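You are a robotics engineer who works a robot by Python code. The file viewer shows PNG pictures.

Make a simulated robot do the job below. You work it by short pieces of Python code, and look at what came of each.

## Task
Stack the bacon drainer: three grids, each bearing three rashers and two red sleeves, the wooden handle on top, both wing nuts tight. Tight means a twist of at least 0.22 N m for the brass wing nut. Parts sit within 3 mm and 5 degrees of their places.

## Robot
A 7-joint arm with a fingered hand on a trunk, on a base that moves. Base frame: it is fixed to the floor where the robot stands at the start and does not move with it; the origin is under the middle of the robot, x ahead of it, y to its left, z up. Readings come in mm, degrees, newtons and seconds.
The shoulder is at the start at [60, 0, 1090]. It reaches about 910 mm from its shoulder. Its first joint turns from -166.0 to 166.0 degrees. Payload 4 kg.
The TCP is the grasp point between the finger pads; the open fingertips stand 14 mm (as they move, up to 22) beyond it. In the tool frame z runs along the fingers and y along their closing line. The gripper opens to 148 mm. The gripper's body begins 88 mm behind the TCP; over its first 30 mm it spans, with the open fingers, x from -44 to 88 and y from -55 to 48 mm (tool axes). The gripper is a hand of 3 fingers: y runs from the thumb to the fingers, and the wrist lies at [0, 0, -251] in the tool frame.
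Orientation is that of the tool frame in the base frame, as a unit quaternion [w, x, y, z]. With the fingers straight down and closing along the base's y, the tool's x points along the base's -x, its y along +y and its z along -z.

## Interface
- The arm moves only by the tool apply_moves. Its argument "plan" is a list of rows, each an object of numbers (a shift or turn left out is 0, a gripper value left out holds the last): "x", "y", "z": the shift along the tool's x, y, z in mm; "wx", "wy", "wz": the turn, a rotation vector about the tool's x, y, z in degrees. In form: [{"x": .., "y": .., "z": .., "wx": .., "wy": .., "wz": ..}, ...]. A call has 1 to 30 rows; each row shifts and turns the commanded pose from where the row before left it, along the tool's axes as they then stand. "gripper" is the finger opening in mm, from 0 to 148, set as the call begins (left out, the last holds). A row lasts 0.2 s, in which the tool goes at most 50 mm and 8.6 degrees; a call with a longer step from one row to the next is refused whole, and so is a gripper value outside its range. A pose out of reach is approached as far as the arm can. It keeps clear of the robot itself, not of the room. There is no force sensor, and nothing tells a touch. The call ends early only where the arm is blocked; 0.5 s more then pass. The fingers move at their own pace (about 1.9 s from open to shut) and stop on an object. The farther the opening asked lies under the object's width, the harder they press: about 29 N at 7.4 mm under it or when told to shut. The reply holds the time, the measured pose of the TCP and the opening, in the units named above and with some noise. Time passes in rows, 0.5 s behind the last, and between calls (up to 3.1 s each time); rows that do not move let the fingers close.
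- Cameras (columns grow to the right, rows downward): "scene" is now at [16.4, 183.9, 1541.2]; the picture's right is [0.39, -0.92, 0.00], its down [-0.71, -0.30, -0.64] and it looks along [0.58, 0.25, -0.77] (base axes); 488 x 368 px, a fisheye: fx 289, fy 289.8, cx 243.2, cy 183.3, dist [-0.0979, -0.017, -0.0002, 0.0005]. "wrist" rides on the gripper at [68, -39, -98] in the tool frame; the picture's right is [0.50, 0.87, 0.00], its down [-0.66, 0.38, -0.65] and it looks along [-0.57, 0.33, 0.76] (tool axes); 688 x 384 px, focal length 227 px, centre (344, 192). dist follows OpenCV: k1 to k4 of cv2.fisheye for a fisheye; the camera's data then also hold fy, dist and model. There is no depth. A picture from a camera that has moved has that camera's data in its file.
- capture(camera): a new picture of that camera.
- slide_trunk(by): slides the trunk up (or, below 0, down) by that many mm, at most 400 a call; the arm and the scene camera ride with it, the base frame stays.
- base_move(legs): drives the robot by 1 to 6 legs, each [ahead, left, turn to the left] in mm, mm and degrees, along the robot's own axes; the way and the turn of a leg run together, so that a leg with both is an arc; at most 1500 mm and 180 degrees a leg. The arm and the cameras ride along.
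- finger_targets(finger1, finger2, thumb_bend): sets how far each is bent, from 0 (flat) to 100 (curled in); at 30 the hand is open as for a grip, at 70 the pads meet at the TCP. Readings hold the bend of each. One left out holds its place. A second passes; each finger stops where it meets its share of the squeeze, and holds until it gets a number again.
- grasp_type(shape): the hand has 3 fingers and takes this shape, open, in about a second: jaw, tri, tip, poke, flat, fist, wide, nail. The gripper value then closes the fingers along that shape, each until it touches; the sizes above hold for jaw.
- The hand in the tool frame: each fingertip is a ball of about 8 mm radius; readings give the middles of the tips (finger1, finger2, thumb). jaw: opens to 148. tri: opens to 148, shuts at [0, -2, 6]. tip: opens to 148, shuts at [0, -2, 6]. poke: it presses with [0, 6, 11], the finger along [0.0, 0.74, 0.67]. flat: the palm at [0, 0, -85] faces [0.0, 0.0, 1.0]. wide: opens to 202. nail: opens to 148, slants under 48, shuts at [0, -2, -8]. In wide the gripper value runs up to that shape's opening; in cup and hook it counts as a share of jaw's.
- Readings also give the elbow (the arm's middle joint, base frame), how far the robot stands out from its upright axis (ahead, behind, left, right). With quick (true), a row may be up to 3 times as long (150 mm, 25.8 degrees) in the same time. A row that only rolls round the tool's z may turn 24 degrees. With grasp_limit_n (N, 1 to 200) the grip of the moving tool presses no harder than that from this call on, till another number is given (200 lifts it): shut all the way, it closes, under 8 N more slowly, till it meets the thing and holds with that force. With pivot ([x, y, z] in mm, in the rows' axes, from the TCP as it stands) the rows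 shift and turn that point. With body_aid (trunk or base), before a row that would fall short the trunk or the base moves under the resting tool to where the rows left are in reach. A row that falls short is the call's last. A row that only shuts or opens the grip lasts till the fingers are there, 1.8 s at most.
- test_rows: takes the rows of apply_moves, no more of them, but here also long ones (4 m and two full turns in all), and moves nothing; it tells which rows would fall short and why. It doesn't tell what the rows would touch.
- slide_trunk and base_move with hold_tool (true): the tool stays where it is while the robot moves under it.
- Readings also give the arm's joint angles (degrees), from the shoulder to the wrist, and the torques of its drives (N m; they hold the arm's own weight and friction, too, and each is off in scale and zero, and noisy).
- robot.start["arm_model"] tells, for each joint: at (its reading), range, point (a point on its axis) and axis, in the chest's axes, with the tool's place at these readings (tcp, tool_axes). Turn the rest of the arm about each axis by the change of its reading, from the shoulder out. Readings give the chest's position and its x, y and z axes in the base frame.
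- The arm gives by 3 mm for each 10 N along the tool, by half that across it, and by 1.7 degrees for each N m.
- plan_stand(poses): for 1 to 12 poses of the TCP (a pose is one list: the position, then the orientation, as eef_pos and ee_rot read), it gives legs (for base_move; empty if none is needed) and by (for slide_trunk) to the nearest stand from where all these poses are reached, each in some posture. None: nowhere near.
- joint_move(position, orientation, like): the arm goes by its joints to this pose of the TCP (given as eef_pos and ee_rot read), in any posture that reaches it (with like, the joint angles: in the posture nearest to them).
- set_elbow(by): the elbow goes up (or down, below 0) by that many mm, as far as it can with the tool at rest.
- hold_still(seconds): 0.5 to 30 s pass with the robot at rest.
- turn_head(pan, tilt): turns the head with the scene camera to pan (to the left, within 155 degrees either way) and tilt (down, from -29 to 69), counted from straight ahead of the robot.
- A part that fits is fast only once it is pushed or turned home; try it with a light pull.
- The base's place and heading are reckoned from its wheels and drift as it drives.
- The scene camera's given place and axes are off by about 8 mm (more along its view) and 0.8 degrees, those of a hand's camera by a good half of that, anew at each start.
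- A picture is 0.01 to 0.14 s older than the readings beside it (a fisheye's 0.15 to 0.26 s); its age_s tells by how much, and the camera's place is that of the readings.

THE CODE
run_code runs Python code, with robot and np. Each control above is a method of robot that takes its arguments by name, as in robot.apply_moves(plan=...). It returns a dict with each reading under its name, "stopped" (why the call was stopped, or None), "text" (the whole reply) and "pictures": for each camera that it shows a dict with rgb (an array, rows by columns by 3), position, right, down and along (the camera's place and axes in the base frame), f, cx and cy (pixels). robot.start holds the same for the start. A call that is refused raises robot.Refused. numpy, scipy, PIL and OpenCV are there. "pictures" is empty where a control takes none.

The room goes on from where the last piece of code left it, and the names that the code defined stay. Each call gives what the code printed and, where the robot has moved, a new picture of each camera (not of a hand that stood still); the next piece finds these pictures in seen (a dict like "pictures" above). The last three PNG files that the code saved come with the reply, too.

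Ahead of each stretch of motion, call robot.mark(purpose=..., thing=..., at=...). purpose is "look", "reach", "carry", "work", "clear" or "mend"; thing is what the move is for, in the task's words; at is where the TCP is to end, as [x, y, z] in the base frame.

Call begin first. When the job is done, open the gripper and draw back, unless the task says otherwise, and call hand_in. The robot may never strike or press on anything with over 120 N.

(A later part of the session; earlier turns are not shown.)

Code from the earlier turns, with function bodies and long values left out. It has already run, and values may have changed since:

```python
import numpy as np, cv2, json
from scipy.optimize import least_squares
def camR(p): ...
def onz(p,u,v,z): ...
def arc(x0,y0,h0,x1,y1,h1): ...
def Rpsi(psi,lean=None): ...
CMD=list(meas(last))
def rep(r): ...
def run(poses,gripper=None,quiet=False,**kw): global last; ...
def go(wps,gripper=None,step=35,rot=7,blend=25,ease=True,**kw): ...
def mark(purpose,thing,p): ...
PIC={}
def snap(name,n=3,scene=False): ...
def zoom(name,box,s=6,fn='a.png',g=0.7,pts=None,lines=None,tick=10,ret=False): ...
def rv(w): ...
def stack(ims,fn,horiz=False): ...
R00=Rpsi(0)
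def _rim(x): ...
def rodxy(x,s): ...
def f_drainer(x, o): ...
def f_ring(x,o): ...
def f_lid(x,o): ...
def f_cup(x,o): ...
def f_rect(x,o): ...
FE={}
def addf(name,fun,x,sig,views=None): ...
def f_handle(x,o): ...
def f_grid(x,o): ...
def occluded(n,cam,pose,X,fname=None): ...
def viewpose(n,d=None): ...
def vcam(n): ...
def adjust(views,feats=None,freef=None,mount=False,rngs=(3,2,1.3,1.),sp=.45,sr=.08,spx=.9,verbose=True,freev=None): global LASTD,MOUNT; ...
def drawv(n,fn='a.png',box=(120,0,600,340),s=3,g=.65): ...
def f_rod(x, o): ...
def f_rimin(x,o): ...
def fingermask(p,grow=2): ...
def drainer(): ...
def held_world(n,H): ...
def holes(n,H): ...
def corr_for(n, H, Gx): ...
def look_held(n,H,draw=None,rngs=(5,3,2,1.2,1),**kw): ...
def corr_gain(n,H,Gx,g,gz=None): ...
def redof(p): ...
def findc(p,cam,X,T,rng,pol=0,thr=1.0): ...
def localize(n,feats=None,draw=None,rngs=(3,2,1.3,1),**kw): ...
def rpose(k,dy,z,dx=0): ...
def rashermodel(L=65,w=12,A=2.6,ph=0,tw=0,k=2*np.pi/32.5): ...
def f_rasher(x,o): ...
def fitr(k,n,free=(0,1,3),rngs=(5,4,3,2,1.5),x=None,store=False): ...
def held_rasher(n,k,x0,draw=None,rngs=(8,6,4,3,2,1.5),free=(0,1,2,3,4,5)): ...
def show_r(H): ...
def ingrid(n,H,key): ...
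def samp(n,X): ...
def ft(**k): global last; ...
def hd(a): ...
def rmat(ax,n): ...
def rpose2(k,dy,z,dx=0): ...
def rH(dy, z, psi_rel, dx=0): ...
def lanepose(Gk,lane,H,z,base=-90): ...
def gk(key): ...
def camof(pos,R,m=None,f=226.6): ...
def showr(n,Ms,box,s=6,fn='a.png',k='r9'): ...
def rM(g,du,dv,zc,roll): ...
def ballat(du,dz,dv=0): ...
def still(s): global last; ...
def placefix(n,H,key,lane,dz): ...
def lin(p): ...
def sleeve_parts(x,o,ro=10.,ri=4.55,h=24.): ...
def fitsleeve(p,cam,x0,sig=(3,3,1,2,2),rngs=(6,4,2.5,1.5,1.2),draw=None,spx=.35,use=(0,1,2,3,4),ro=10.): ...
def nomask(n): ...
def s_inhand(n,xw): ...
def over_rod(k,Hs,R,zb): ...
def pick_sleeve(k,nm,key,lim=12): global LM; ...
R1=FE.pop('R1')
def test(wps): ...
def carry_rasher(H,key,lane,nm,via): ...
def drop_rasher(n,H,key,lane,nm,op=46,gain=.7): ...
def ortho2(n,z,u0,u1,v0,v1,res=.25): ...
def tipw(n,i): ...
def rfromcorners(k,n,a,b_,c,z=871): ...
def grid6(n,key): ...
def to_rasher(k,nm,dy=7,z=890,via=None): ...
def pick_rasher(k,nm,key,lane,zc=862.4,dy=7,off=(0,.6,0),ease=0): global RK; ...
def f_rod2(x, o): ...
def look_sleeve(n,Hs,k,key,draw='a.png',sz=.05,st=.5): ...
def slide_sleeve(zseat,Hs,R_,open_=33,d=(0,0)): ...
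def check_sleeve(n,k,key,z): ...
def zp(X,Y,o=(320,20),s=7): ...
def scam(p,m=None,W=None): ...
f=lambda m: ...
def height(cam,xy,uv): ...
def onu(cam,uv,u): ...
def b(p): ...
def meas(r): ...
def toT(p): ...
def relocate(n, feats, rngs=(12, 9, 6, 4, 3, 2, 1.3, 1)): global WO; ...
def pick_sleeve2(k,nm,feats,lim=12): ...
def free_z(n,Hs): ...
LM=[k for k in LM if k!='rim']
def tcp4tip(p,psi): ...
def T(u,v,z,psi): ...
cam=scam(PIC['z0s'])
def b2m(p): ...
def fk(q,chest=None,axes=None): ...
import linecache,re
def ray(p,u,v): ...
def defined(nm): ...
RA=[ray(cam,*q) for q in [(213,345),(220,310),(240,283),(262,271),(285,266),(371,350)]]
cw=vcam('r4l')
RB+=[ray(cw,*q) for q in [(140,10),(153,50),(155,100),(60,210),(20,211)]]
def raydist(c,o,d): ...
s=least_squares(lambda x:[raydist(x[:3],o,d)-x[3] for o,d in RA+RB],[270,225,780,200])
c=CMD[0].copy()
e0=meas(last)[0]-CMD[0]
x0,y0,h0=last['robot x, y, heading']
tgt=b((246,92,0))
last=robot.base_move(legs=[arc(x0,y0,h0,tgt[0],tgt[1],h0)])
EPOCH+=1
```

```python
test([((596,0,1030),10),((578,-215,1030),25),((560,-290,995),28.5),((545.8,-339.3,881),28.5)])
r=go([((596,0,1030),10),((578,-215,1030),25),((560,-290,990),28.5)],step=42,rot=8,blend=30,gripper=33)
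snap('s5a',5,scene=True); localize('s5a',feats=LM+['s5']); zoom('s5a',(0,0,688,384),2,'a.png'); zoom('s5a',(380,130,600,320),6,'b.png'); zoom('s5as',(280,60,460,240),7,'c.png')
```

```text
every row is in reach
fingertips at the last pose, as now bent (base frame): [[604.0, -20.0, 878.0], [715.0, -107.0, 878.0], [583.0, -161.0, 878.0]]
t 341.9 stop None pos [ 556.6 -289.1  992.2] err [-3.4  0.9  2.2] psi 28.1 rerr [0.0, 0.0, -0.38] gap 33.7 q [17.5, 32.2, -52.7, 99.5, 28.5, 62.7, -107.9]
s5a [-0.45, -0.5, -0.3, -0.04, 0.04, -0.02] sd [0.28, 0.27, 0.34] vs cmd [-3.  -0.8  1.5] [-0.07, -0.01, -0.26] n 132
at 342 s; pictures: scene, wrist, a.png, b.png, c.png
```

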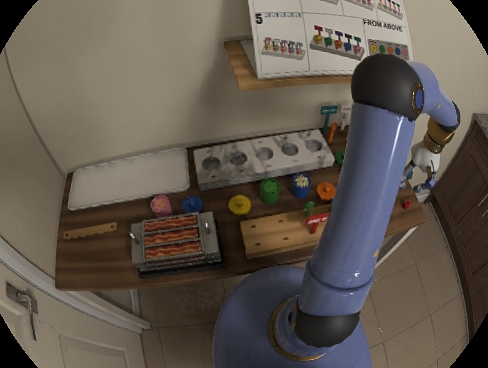

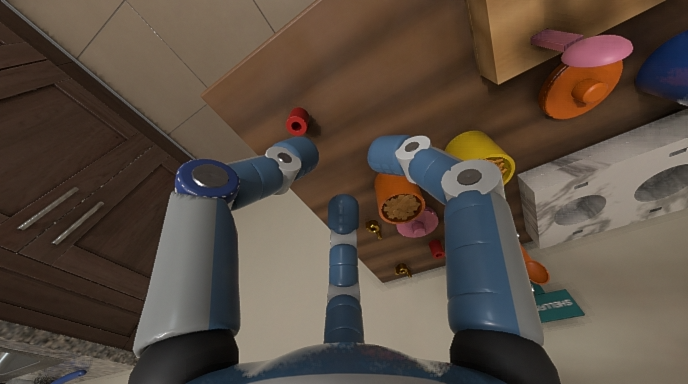

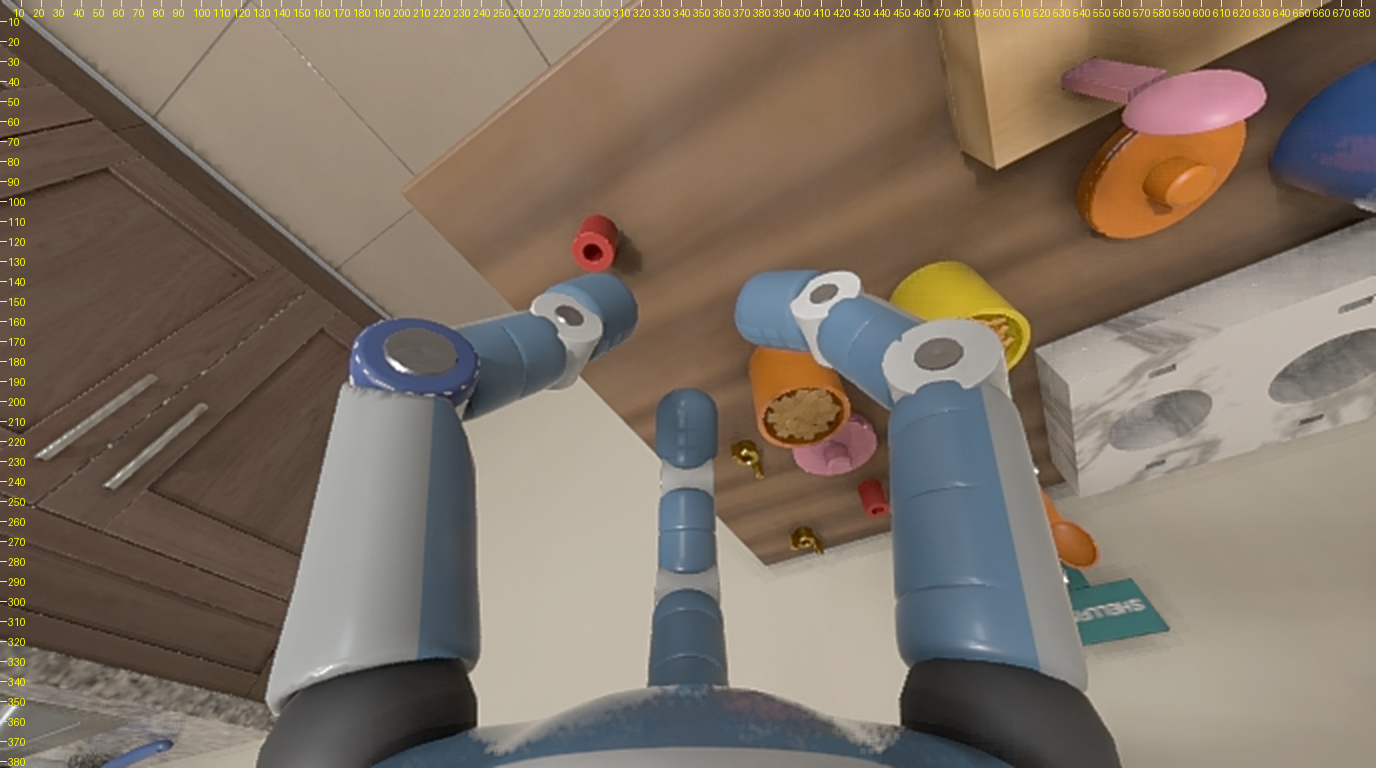

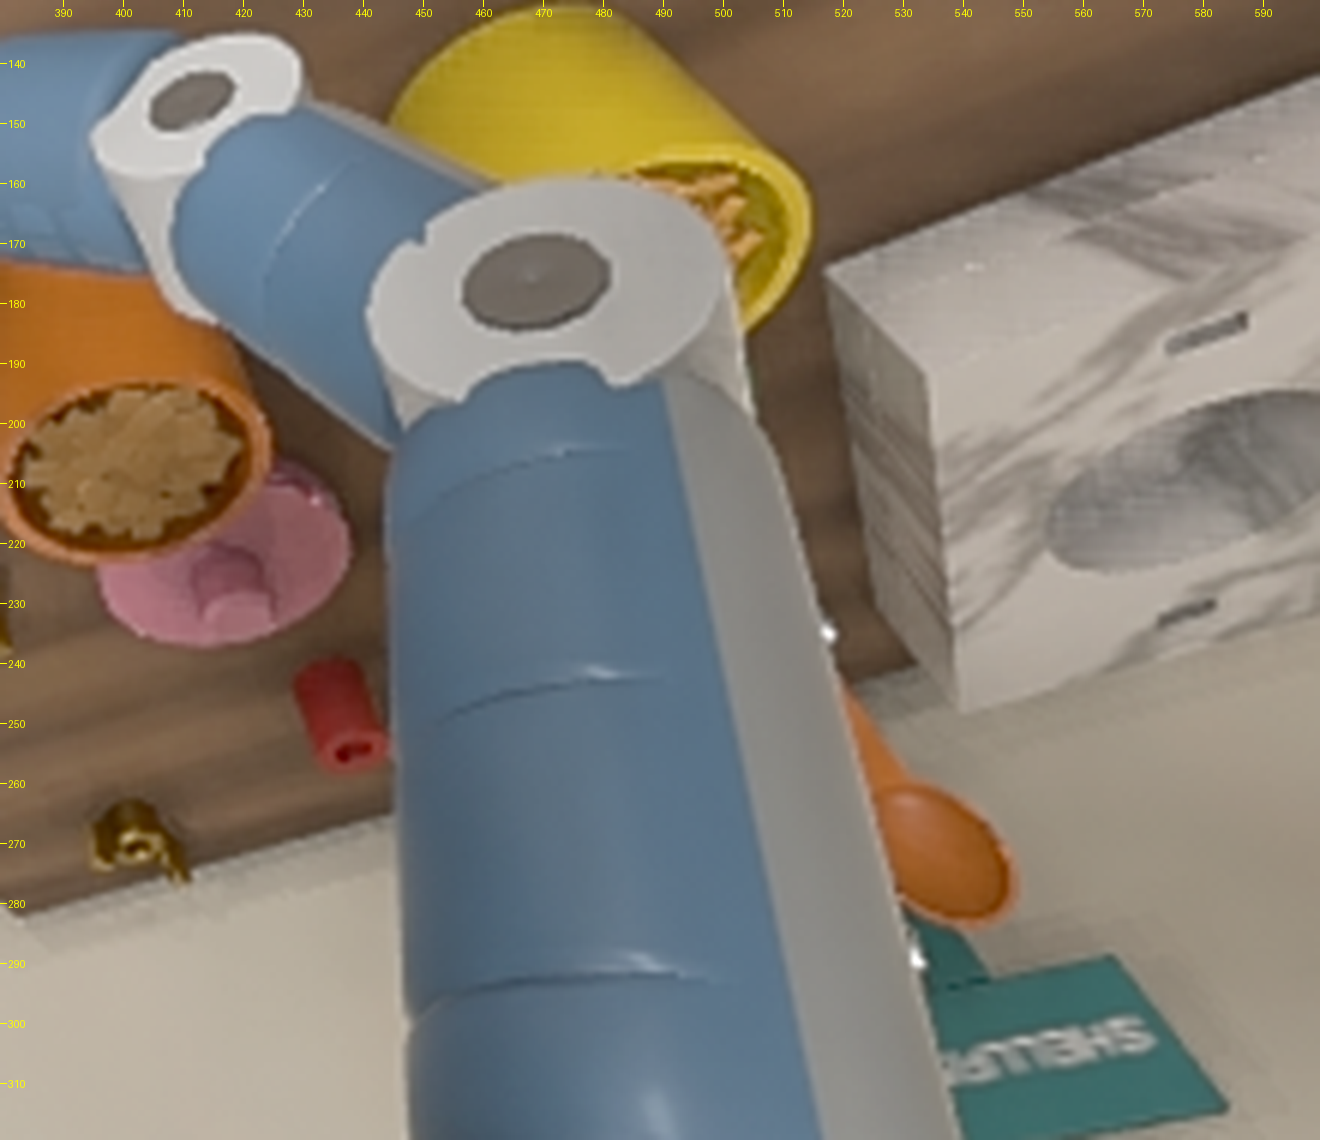

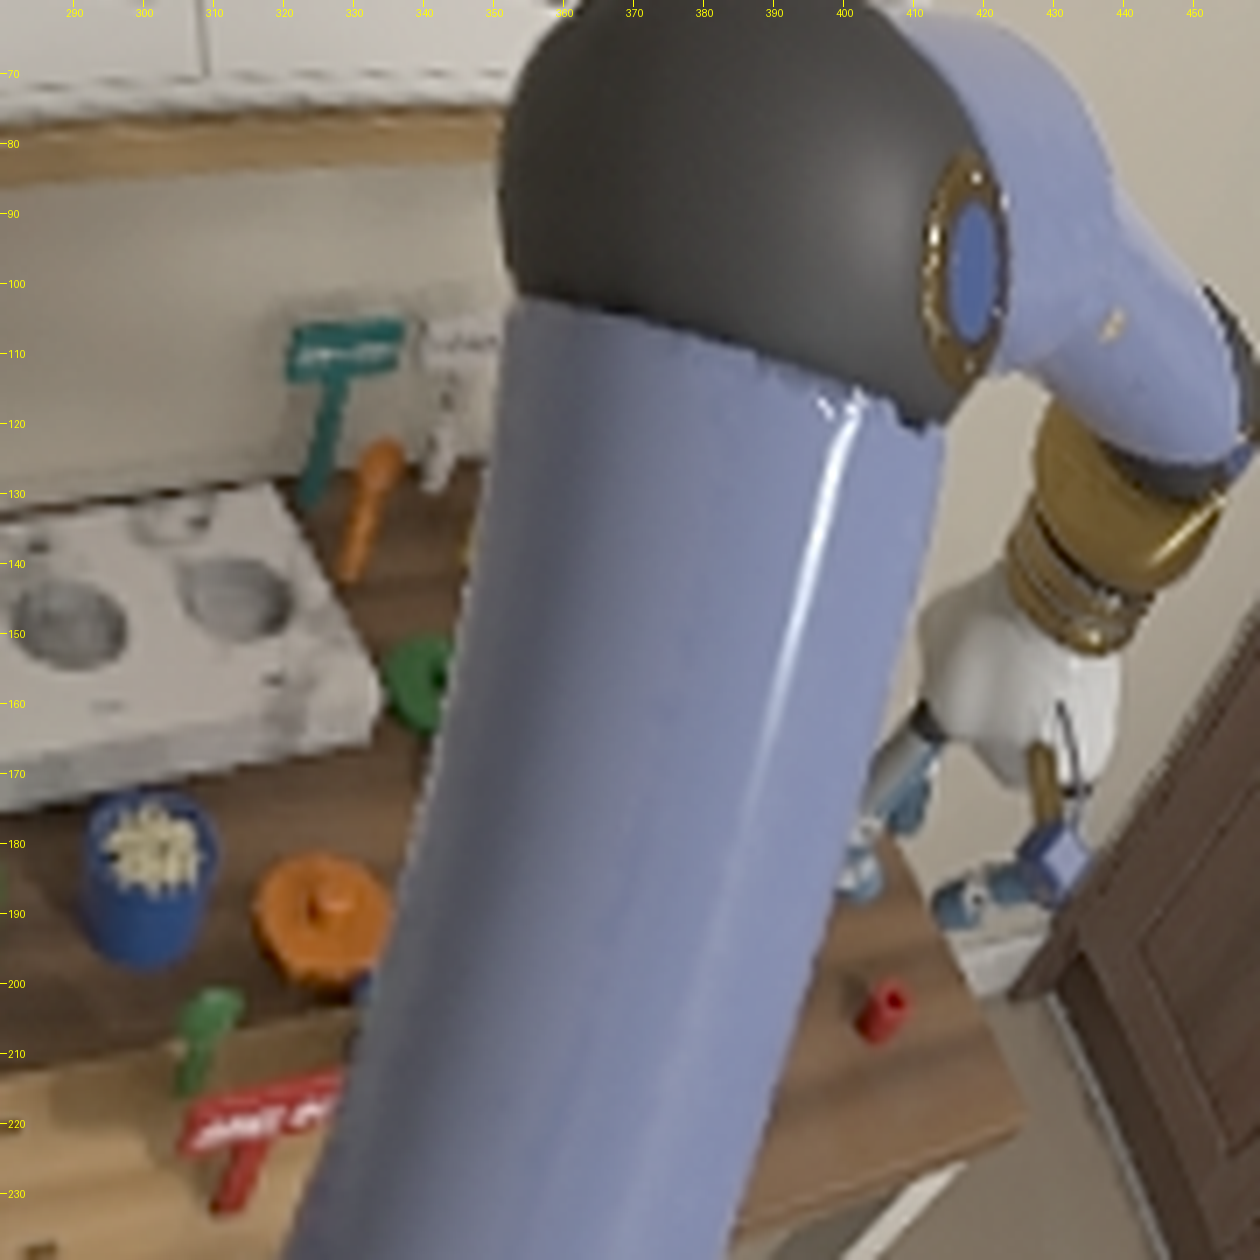

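```python
x=fitsleeve(PIC['s5a'],vcam('s5a'),[*FE['s5']['x'][:2],884.2,0,0,0],sig=(3,3,.02,.1,.1),ro=9.87)
cam=vcam('s5a')
for nm,q,z in [('s6',(438.3,254.3),884.2),('n1',(402.5,270),872),('n2',(372.5,227),872)]: print(nm,onz(cam,*q,z))
CMD[0]=CMD[0]+[-1.5,-.5,1.5]   # the commanded pose restarted from the measured one after the drive
r=go([((x[0]+1.5,x[1]+2,945),None),((x[0]+1,x[1],912),None)],step=36,blend=15)
snap('s5h',4); localize('s5h',feats=LM+['s5']); print(viewpose('s5h')[0])
x=fitsleeve(PIC['s5h'],vcam('s5h'),[*FE['s5']['x'][:2],884.2,0,0,0],sig=(3,3,.02,.1,.1),ro=9.87,draw='a.png'); zoom('s5h',(330,200,520,350),7,'b.png')
```

```text
sleeve [547.46, -338.03, 884.2, -0.03, -0.02] bottom [547.47, -338.04, 860.2] 0:20/-0.05 1:16/0.38 2:20/-0.06 3:19/-0.05 4:20/-0.43
s6 [ 836.9 -285.   884.2]
n1 [ 871.7 -357.7  872. ]
n2 [ 734.5 -349.1  872. ]
t 343.0 stop None pos [ 548.4 -337.1  912.2] err [-0.1  1.   0.2] psi 28.6 rerr [0.16, 0.01, 0.09] gap 33.9 q [28.4, 43.9, -46.1, 95.0, 36.3, 57.3, -115.8]
s5h [0.01, -0.3, -0.18, -0.02, 0.02, -0.03] sd [0.34, 0.33, 0.33] vs cmd [0.2 0.1 0.4] [0.11, 0.07, 0.04] n 60
[ 548.7 -337.9  912.4]
sleeve [546.39, -337.27, 884.2, -0.04, -0.05] bottom [546.41, -337.29, 860.2] 0:24/-0.08 1:13/0.36 2:20/0.11 3:20/-0.09 4:20/-0.51
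at 343 s; pictures: scene, wrist, a.png, b.png
```

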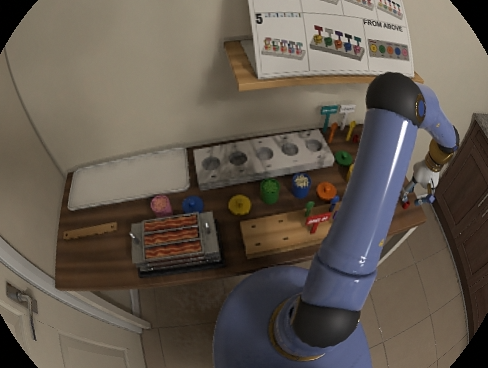

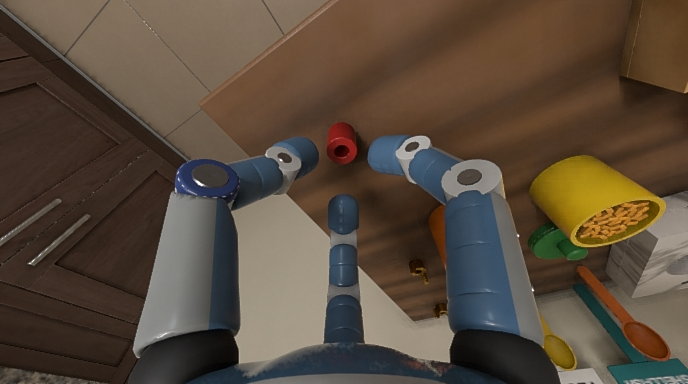

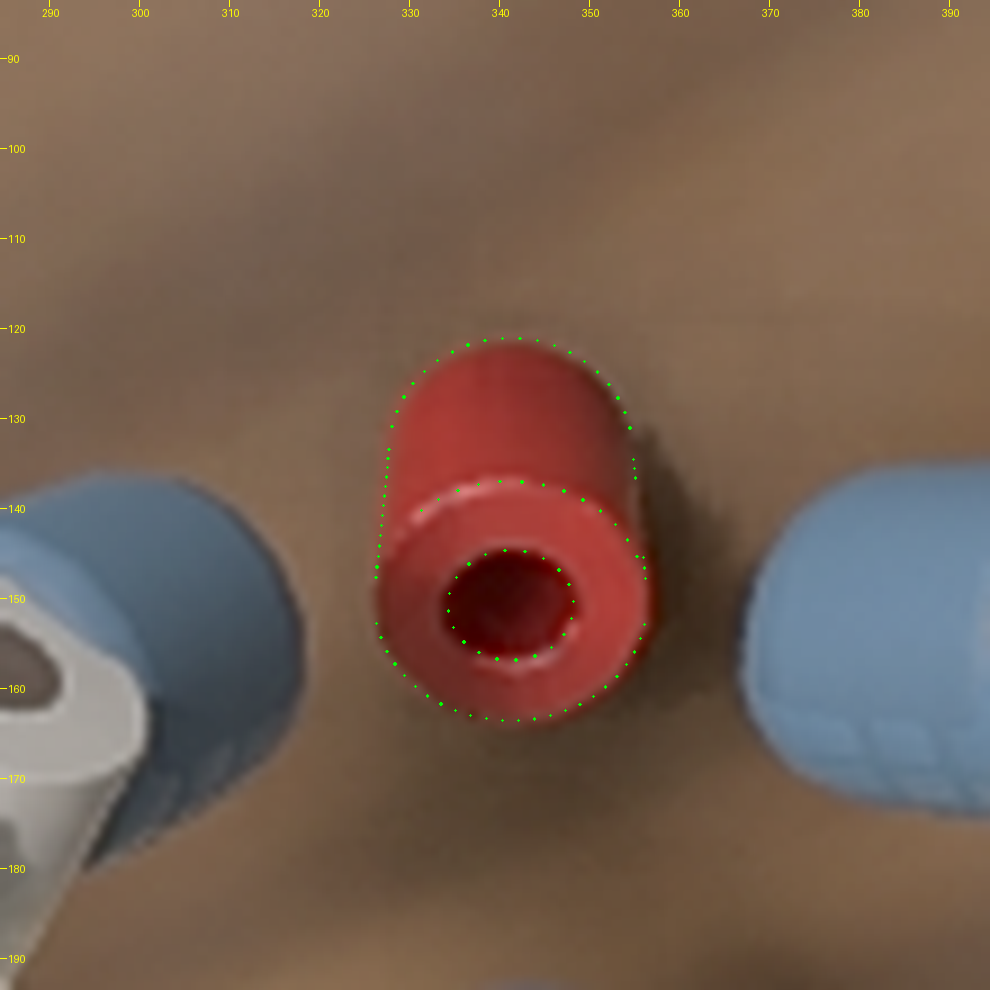

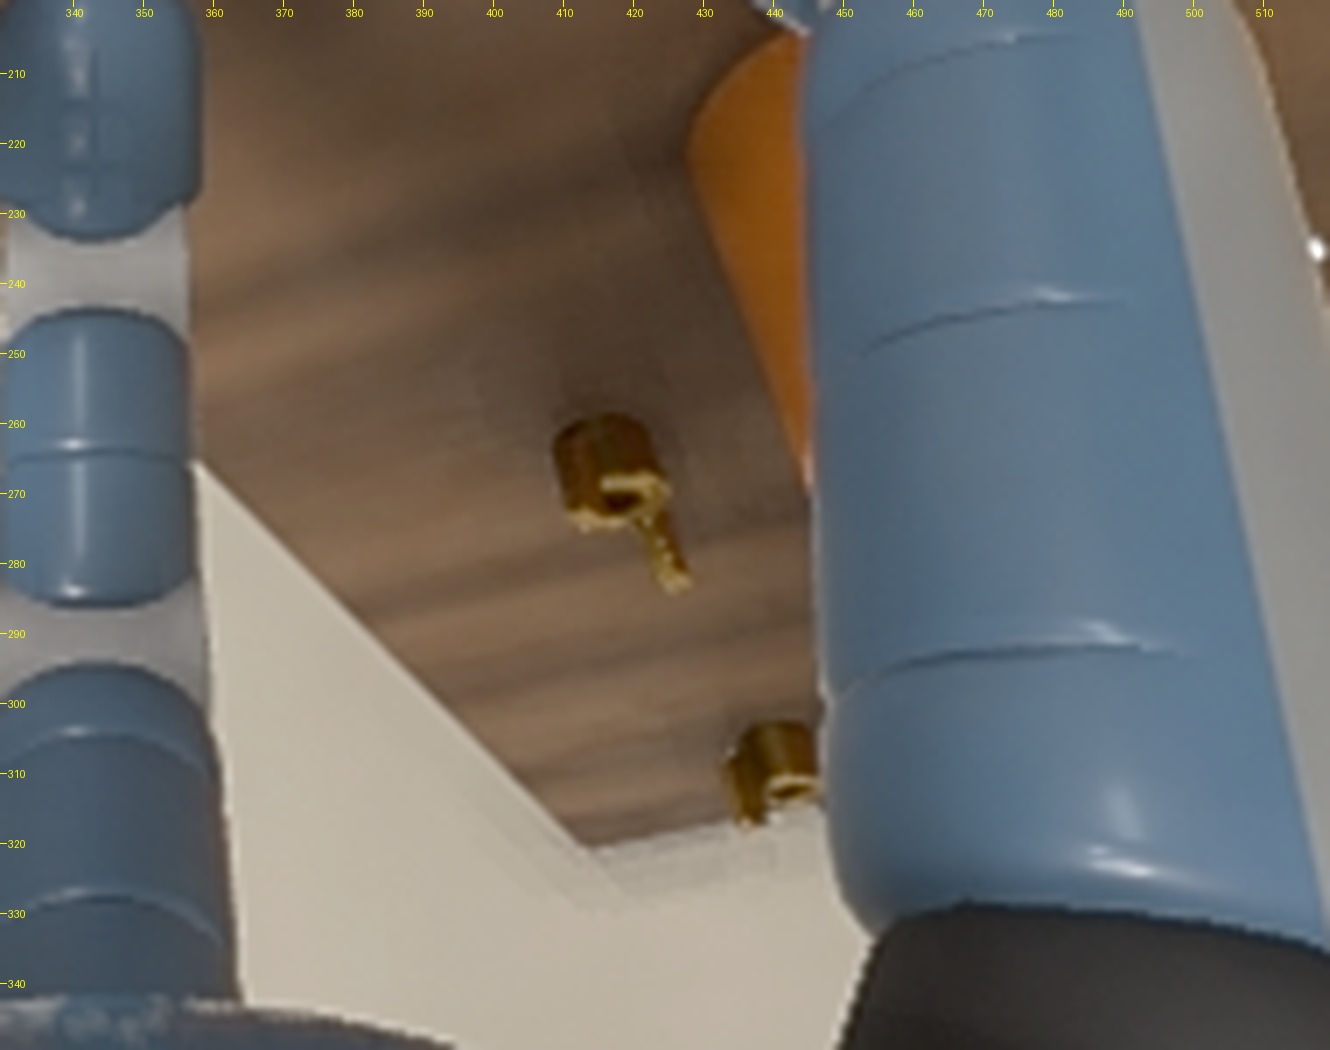

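```python
FE['s5']['x'][:2]=x[:2]
r=go([((546.1,-337.3,897),None),((546.1,-337.3,881.0),None)],step=16,blend=0)
Hs=pick_sleeve2('s5','s5',LM)
```

```text
t 344.0 stop None pos [ 547.5 -336.7  882.7] err [1.4 0.6 1.7] psi 28.6 rerr [0.16, 0.01, 0.09] gap 33.9 q [30.1, 46.1, -43.5, 96.6, 38.3, 53.3, -117.6]
s5b [-0.25, 0.02, -0.2, -0.01, 0.01, 0.01] sd [0.38, 0.25, 0.32] vs cmd [ 0.6 -0.2  0.3] [0.1, 0.04, 0.06] n 53
sleeve [548.15, -337.96, 884.2, -0.02, -0.47] bottom [548.34, -337.97, 860.2] 0:7/0.15 1:15/0.45 2:10/0.23 3:17/-0.50 4:19/-0.44
off [ 1.5 -0.5  2.9]
t 345.3 stop None pos [ 547.4 -336.9  883. ] err [1.3 0.4 2. ] psi 28.6 rerr [0.16, 0.01, 0.09] gap 16.7 q [30.0, 46.1, -43.5, 96.7, 38.3, 53.2, -117.6]
tips [[13.3, 6.1, 5.2], [-12.1, 6.7, 5.3], [-0.1, -16.0, 4.5]] [67.0, 67.0, 65.0]
sleeve [546.47, -338.01, 884.2, -0.16, -1.57] bottom [547.13, -338.07, 860.21] 0:24/-0.06 1:14/0.14 2:20/0.07 4:14/-0.22
Hs [-0.4 -0.4  2.9 -1.  -1.3  0. ]
at 345 s; pictures: scene, wrist, a.png
```

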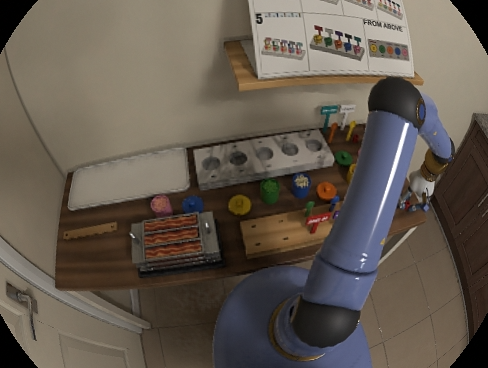

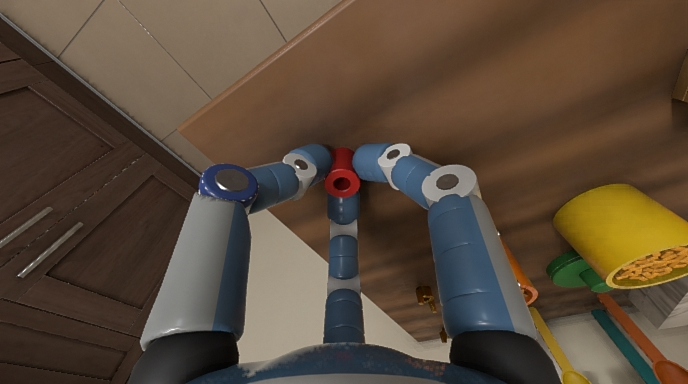

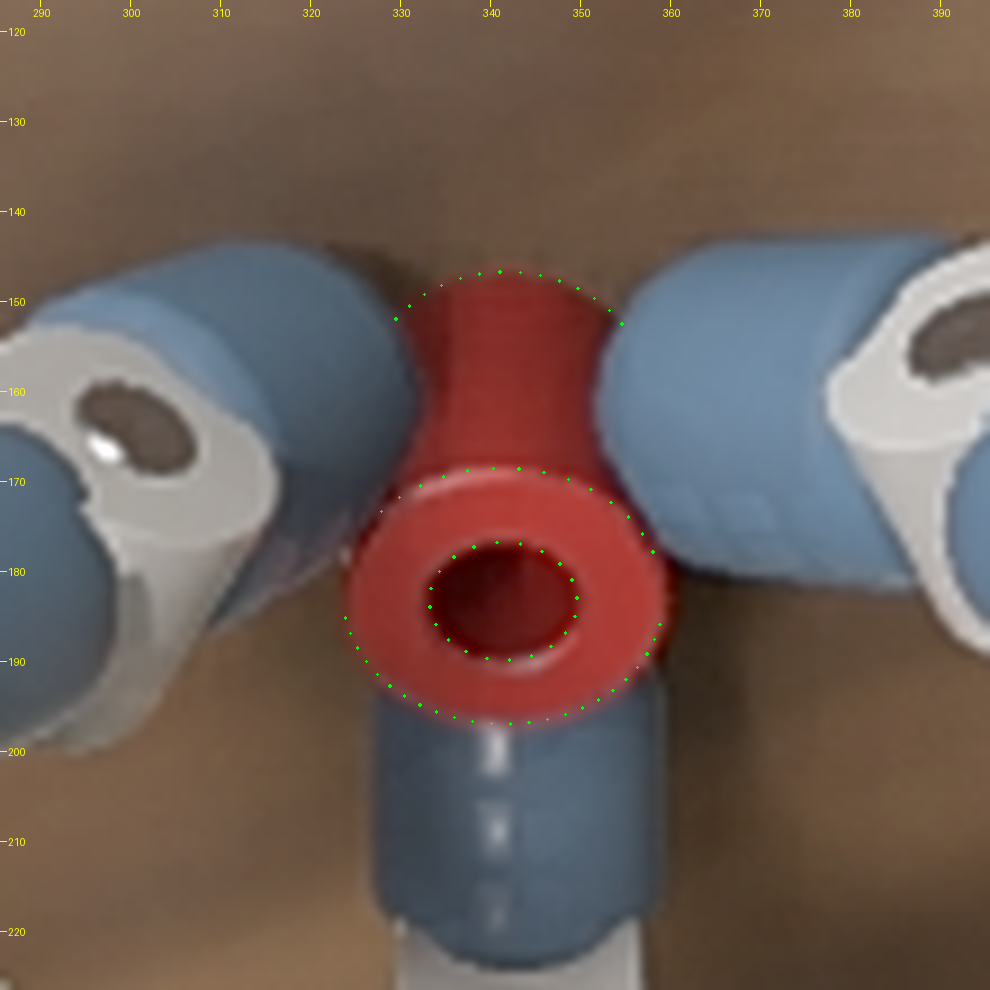

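```python
R_=Rpsi(28.5); Hs=np.r_[Hs[:2],Hs[2]-.5,Hs[3:5]*.5,0]
p=over_rod('rodL',Hs,R_,992.7); print(p); c=CMD[0].copy()
mark('carry','red sleeve',p-[0,0,52])
r=go([(c+[0,0,30],None),((556,-300,1010),None),((580,-200,1040),None),((600,90,1040),None),((590,330,1036),None),(p+[0,-6,12],R_),(p,R_)],step=42,blend=25); print(r['fingertips'])
snap('s5d',4); xf_=free_z('s5d',Hs); Hs[2]=xf_[2]+.9; print(Hs)
H2,err=look_sleeve('s5d',Hs,'rodL','G3')
```

```text
[ 580.8  427.  1014.3]
t 350.3 stop None pos [ 582.3  427.7 1014. ] err [ 1.4  0.8 -0.3] psi 28.6 rerr [0.0, 0.0, 0.09] gap 17.2 q [-63.5, 18.3, -15.3, 102.8, 5.5, 59.7, 17.4]
[[12.0, 6.4, 4.8], [-11.9, 6.4, 4.7], [-0.1, -16.0, 4.5]]
sleeve [-0.68, -1.59, 2.28, -0.72, -1.33] bottom [-0.12, -1.89, -21.71] 0:24/0.07 1:15/-0.19 2:16/0.19 4:13/0.05
[-0.4 -0.4  3.2 -0.5 -0.6  0. ]
sleeve [-1.04, -0.99, 3.17, -0.85, -1.53] bottom [-0.39, -1.34, -20.81] 0:24/-0.17 1:13/-0.19 2:16/0.08 4:13/-0.16
s5d [-0.66, -0.3, 0.17, -0.03, 0.02, 0.08] sd [0.1, 0.14, 0.15] vs cmd [0.  0.2 0.2] [-0.06, 0.04, 0.15] n 757
bottom-rod [0.17, -0.65, 4.68] tilt [-1.71, 0.07]
at 350 s; pictures: scene, wrist, a.png
```

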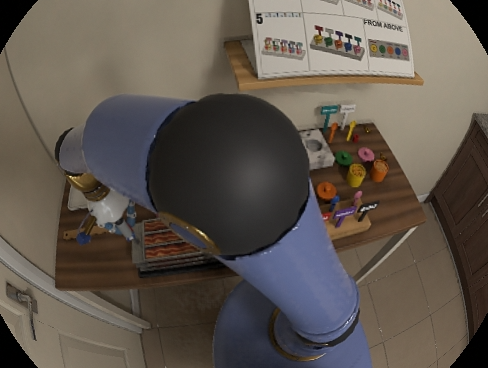

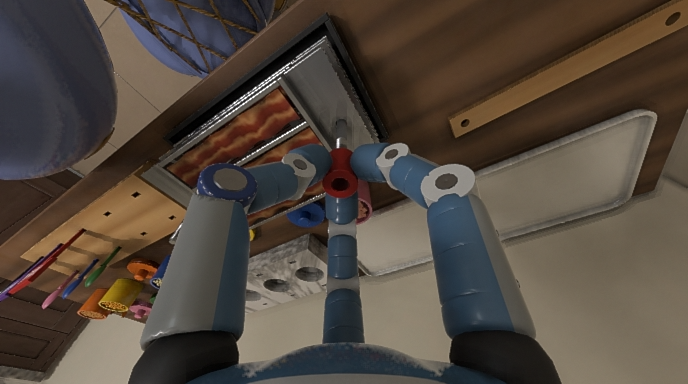

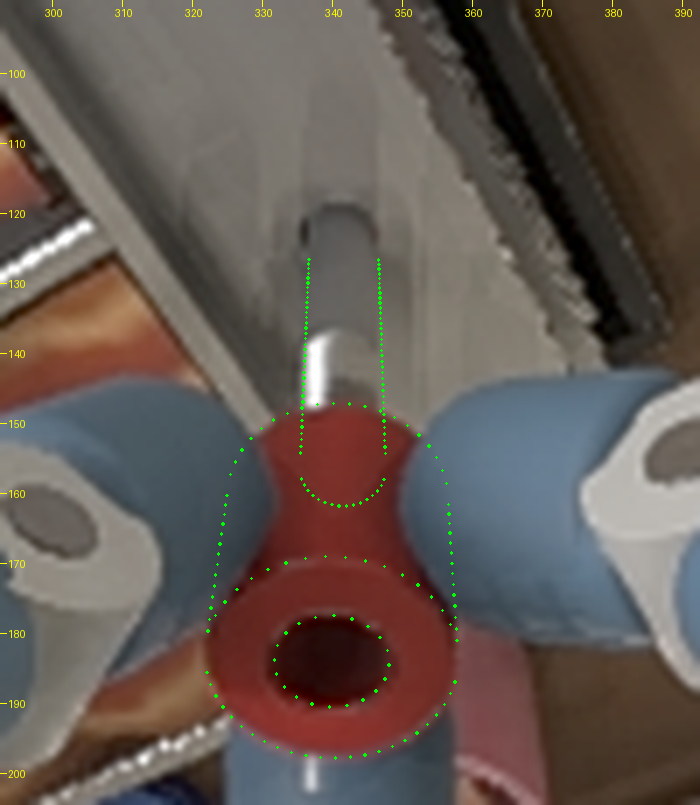

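```python
def bottom_of(Hs,p,R): return p+(R@R00.T)@(Hs[:3]+rv(Hs[3:])@[0,0,-24])
R_=Rpsi(28.5,lean=[0,1.1,0]); b0=bottom_of(H2,*CMD); tgt=b0-np.r_[err[:2]*.7,err[2]-1.0]
p=tgt-(bottom_of(H2,np.zeros(3),R_)); print(p)
r=run([(p,R_)]); H2,err=look_sleeve('s5e',H2,'rodL','G3')
```

```text
[ 581.1  427.4 1010.6]
t 350.9 stop None pos [ 582.1  428.1 1010.4] err [ 1.   0.7 -0.2] psi 28.5 rerr [0.27, 0.05, -0.02] gap 17.6 q [-62.6, 19.0, -15.0, 102.3, 6.7, 59.9, 16.2]
sleeve [-1.21, -1.0, 3.17, -0.94, -1.84] bottom [-0.44, -1.39, -20.81] 0:24/-0.17 1:11/0.02 2:19/0.10 4:13/-0.16
s5e [0.63, 0.41, -0.17, 0.07, -0.06, 0.14] sd [0.1, 0.14, 0.15] vs cmd [1.1 0.6 0.4] [0.27, -0.04, 0.13] n 751
bottom-rod [1.12, 0.27, 1.17] tilt [-1.0, -0.32]
at 351 s; pictures: scene, wrist, a.png
```

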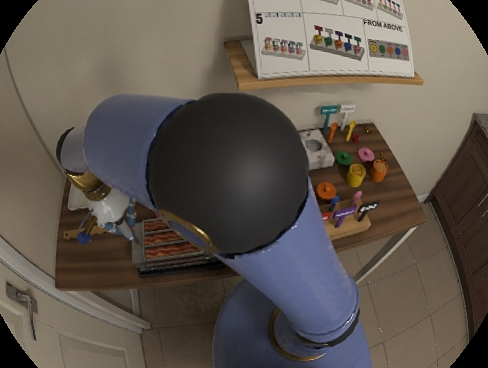

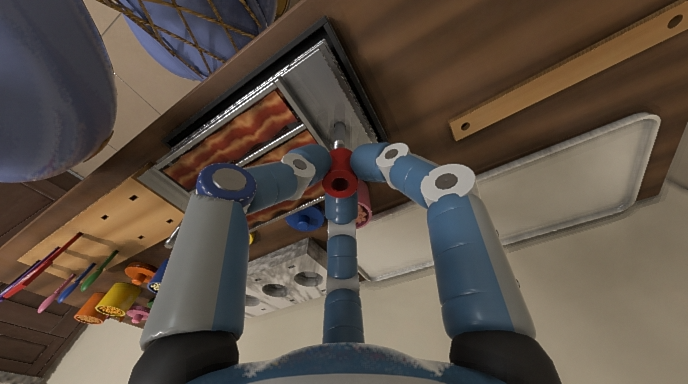

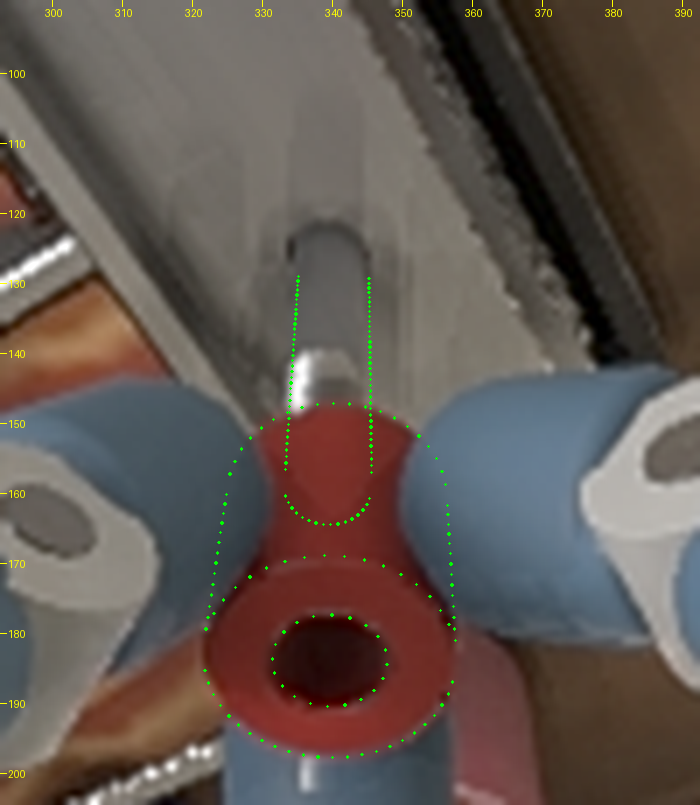

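```python
c=CMD[0].copy(); print(last['joint torques'])
p=c+[-.9,-.2,0]
r=run([(p+[0,0,-.3],R_),(p+[0,0,-1.5],R_),(p+[0,0,-3.5],R_),(p+[0,0,-6],R_)]); print(r['joint torques'],r['fingertips'])
H3,err=look_sleeve('s5f',H2,'rodL','G3'); free_z('s5f',H2)
```

```text
[0.25, -11.82, -0.64, -6.14, 0.1, 0.02, -0.02]
t 351.9 stop None pos [ 579.3  427.5 1004.5] err [-0.9  0.3 -0.1] psi 28.6 rerr [0.2, -0.04, 0.09] gap 17.6 q [-62.7, 19.2, -14.9, 103.2, 6.7, 58.9, 16.2]
[0.33, -11.62, -0.54, -5.82, 0.1, 0.01, 0.01] [[12.0, 6.4, 4.8], [-13.2, 6.2, 5.5], [-0.1, -16.0, 4.5]]
sleeve [-1.23, -1.03, 3.17, -1.05, -1.81] bottom [-0.47, -1.46, -20.82] 0:24/-0.13 1:9/-0.03 2:18/0.13 4:14/-0.09
s5f [0.68, -0.18, 0.51, 0.07, -0.06, 0.09] sd [0.09, 0.16, 0.14] vs cmd [ 0.3 -0.   0.7] [0.24, -0.12, 0.14] n 680
bottom-rod [-0.51, -0.62, -4.5] tilt [-1.1, -0.18]
sleeve [-0.96, -1.4, 2.59, -1.0, -1.61] bottom [-0.29, -1.82, -21.39] 0:24/-0.05 1:10/0.09 2:17/0.07 4:14/-0.01
at 352 s; pictures: scene, wrist, a.png
```

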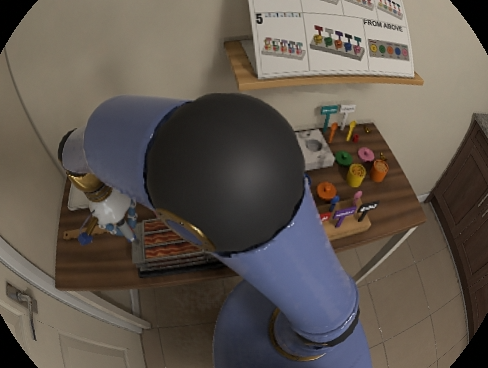

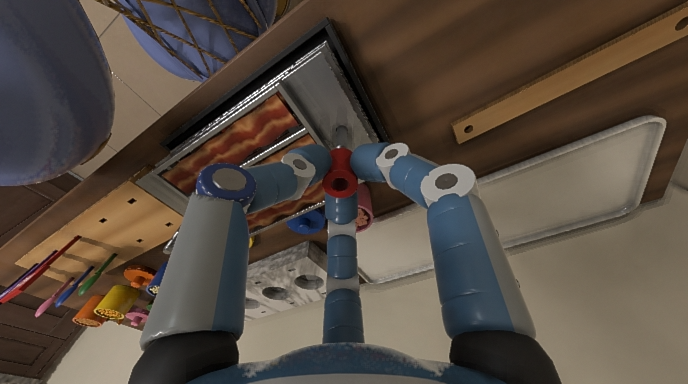

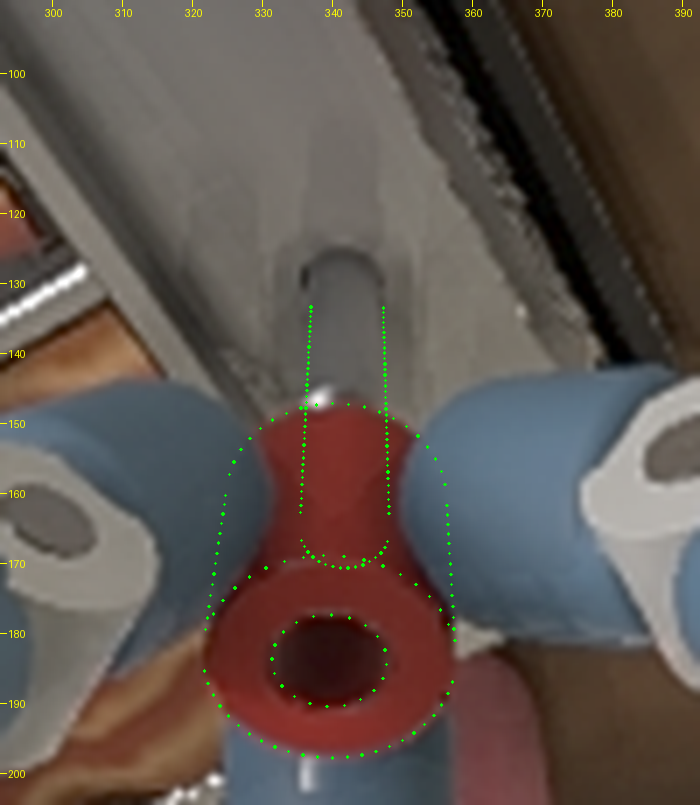

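```python
slide_sleeve(940.5,H3,R_,d=(.5,.3))
check_sleeve('s5g','rodL','G3',964.3)
```

```text
t 353.7 stop None pos [581.5 427.3 963.7] err [ 0.8 -0.2  2.1] psi 28.5 rerr [0.28, -0.11, -0.02] gap 18.5 q [-61.7, 22.5, -14.0, 106.7, 7.9, 52.1, 15.1]
[[13.1, 5.7, 5.1], [-12.7, 6.1, 5.1], [-0.1, -16.0, 4.5]] [0.46, -12.09, -0.62, -4.96, 0.06, 0.51, -0.02]
t 355.2 stop None pos [581.1 426.9 963.9] err [ 0.4 -0.6  2.3] psi 28.5 rerr [0.28, -0.11, -0.02] gap 33.5 q [-61.7, 22.5, -14.0, 106.7, 7.8, 52.2, 15.1]
tips [[19.9, 11.7, 5.3], [-21.8, 12.4, 6.1], [-0.4, -23.8, 6.0]] [61.0, 61.0, 61.0]
s5g [-0.18, -0.43, 0.15, -0.06, -0.0, 0.04] sd [0.07, 0.12, 0.15] vs cmd [-0.1 -1.   1.5] [0.15, -0.08, 0.04] n 631
sleeve [580.93, 425.79, 962.84, -0.21, -0.38] bottom [581.09, 425.71, 938.84] 0:17/0.14 1:11/0.44 2:5/0.33 4:20/-0.15
at 355 s; pictures: scene, wrist, a.png
```

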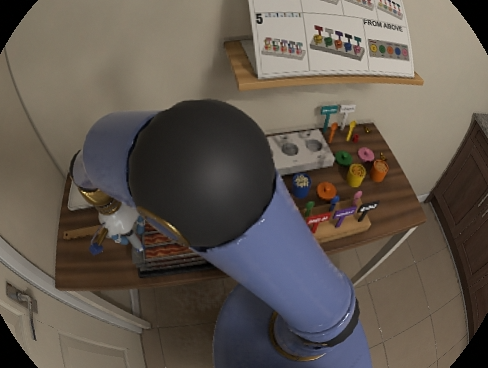

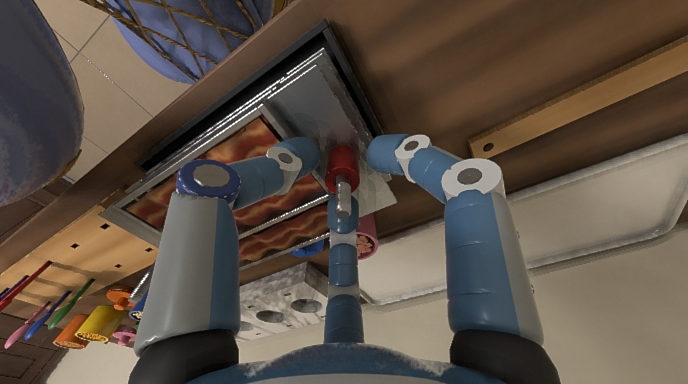

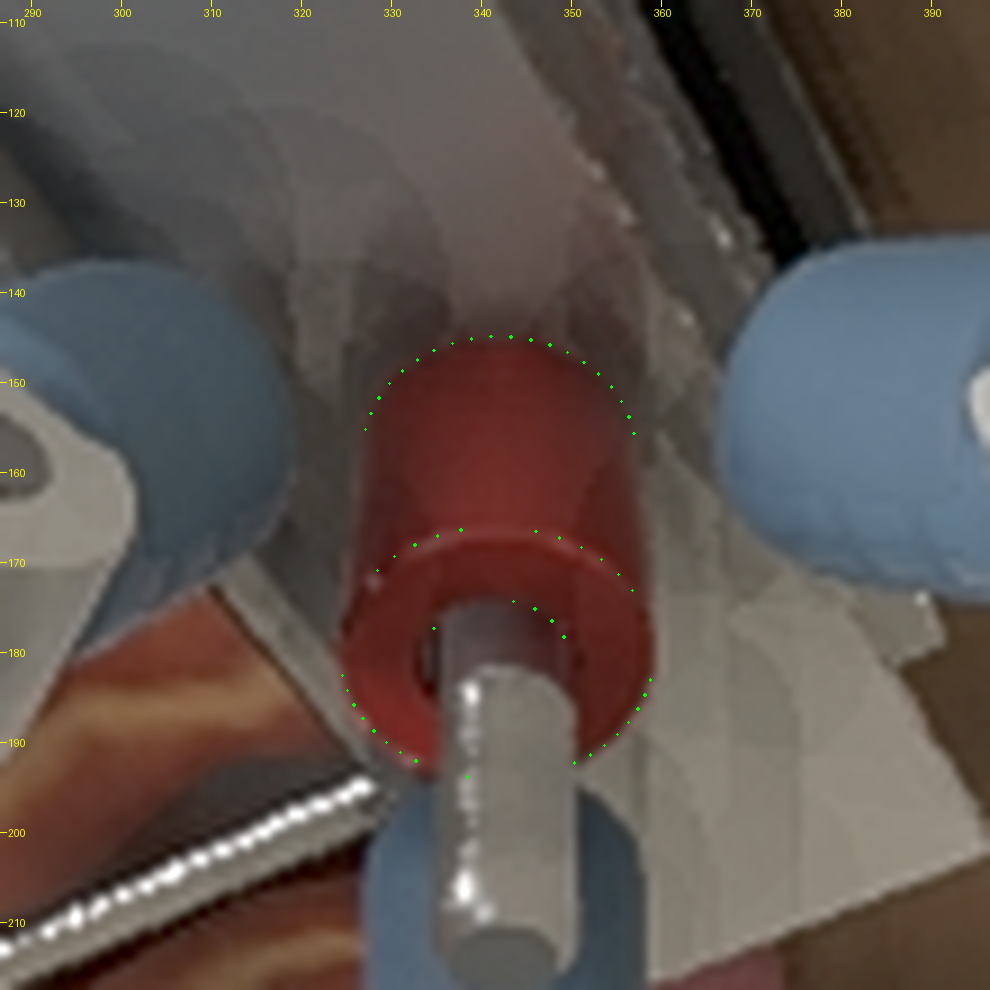

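```python
snap('z1',8,scene=True)
zoom('z1s',(300,90,420,200),11,'a.png')
stack([zoom('s5h',(520,250,688,384),5,ret=True),zoom('s5b',(500,260,668,384),5,ret=True)],'b.png',True)
stack([zoom('b2',(290,250,430,350),8,ret=True)],'c.png',True)
```

```text
at 355 s; pictures: a.png, b.png, c.png
```

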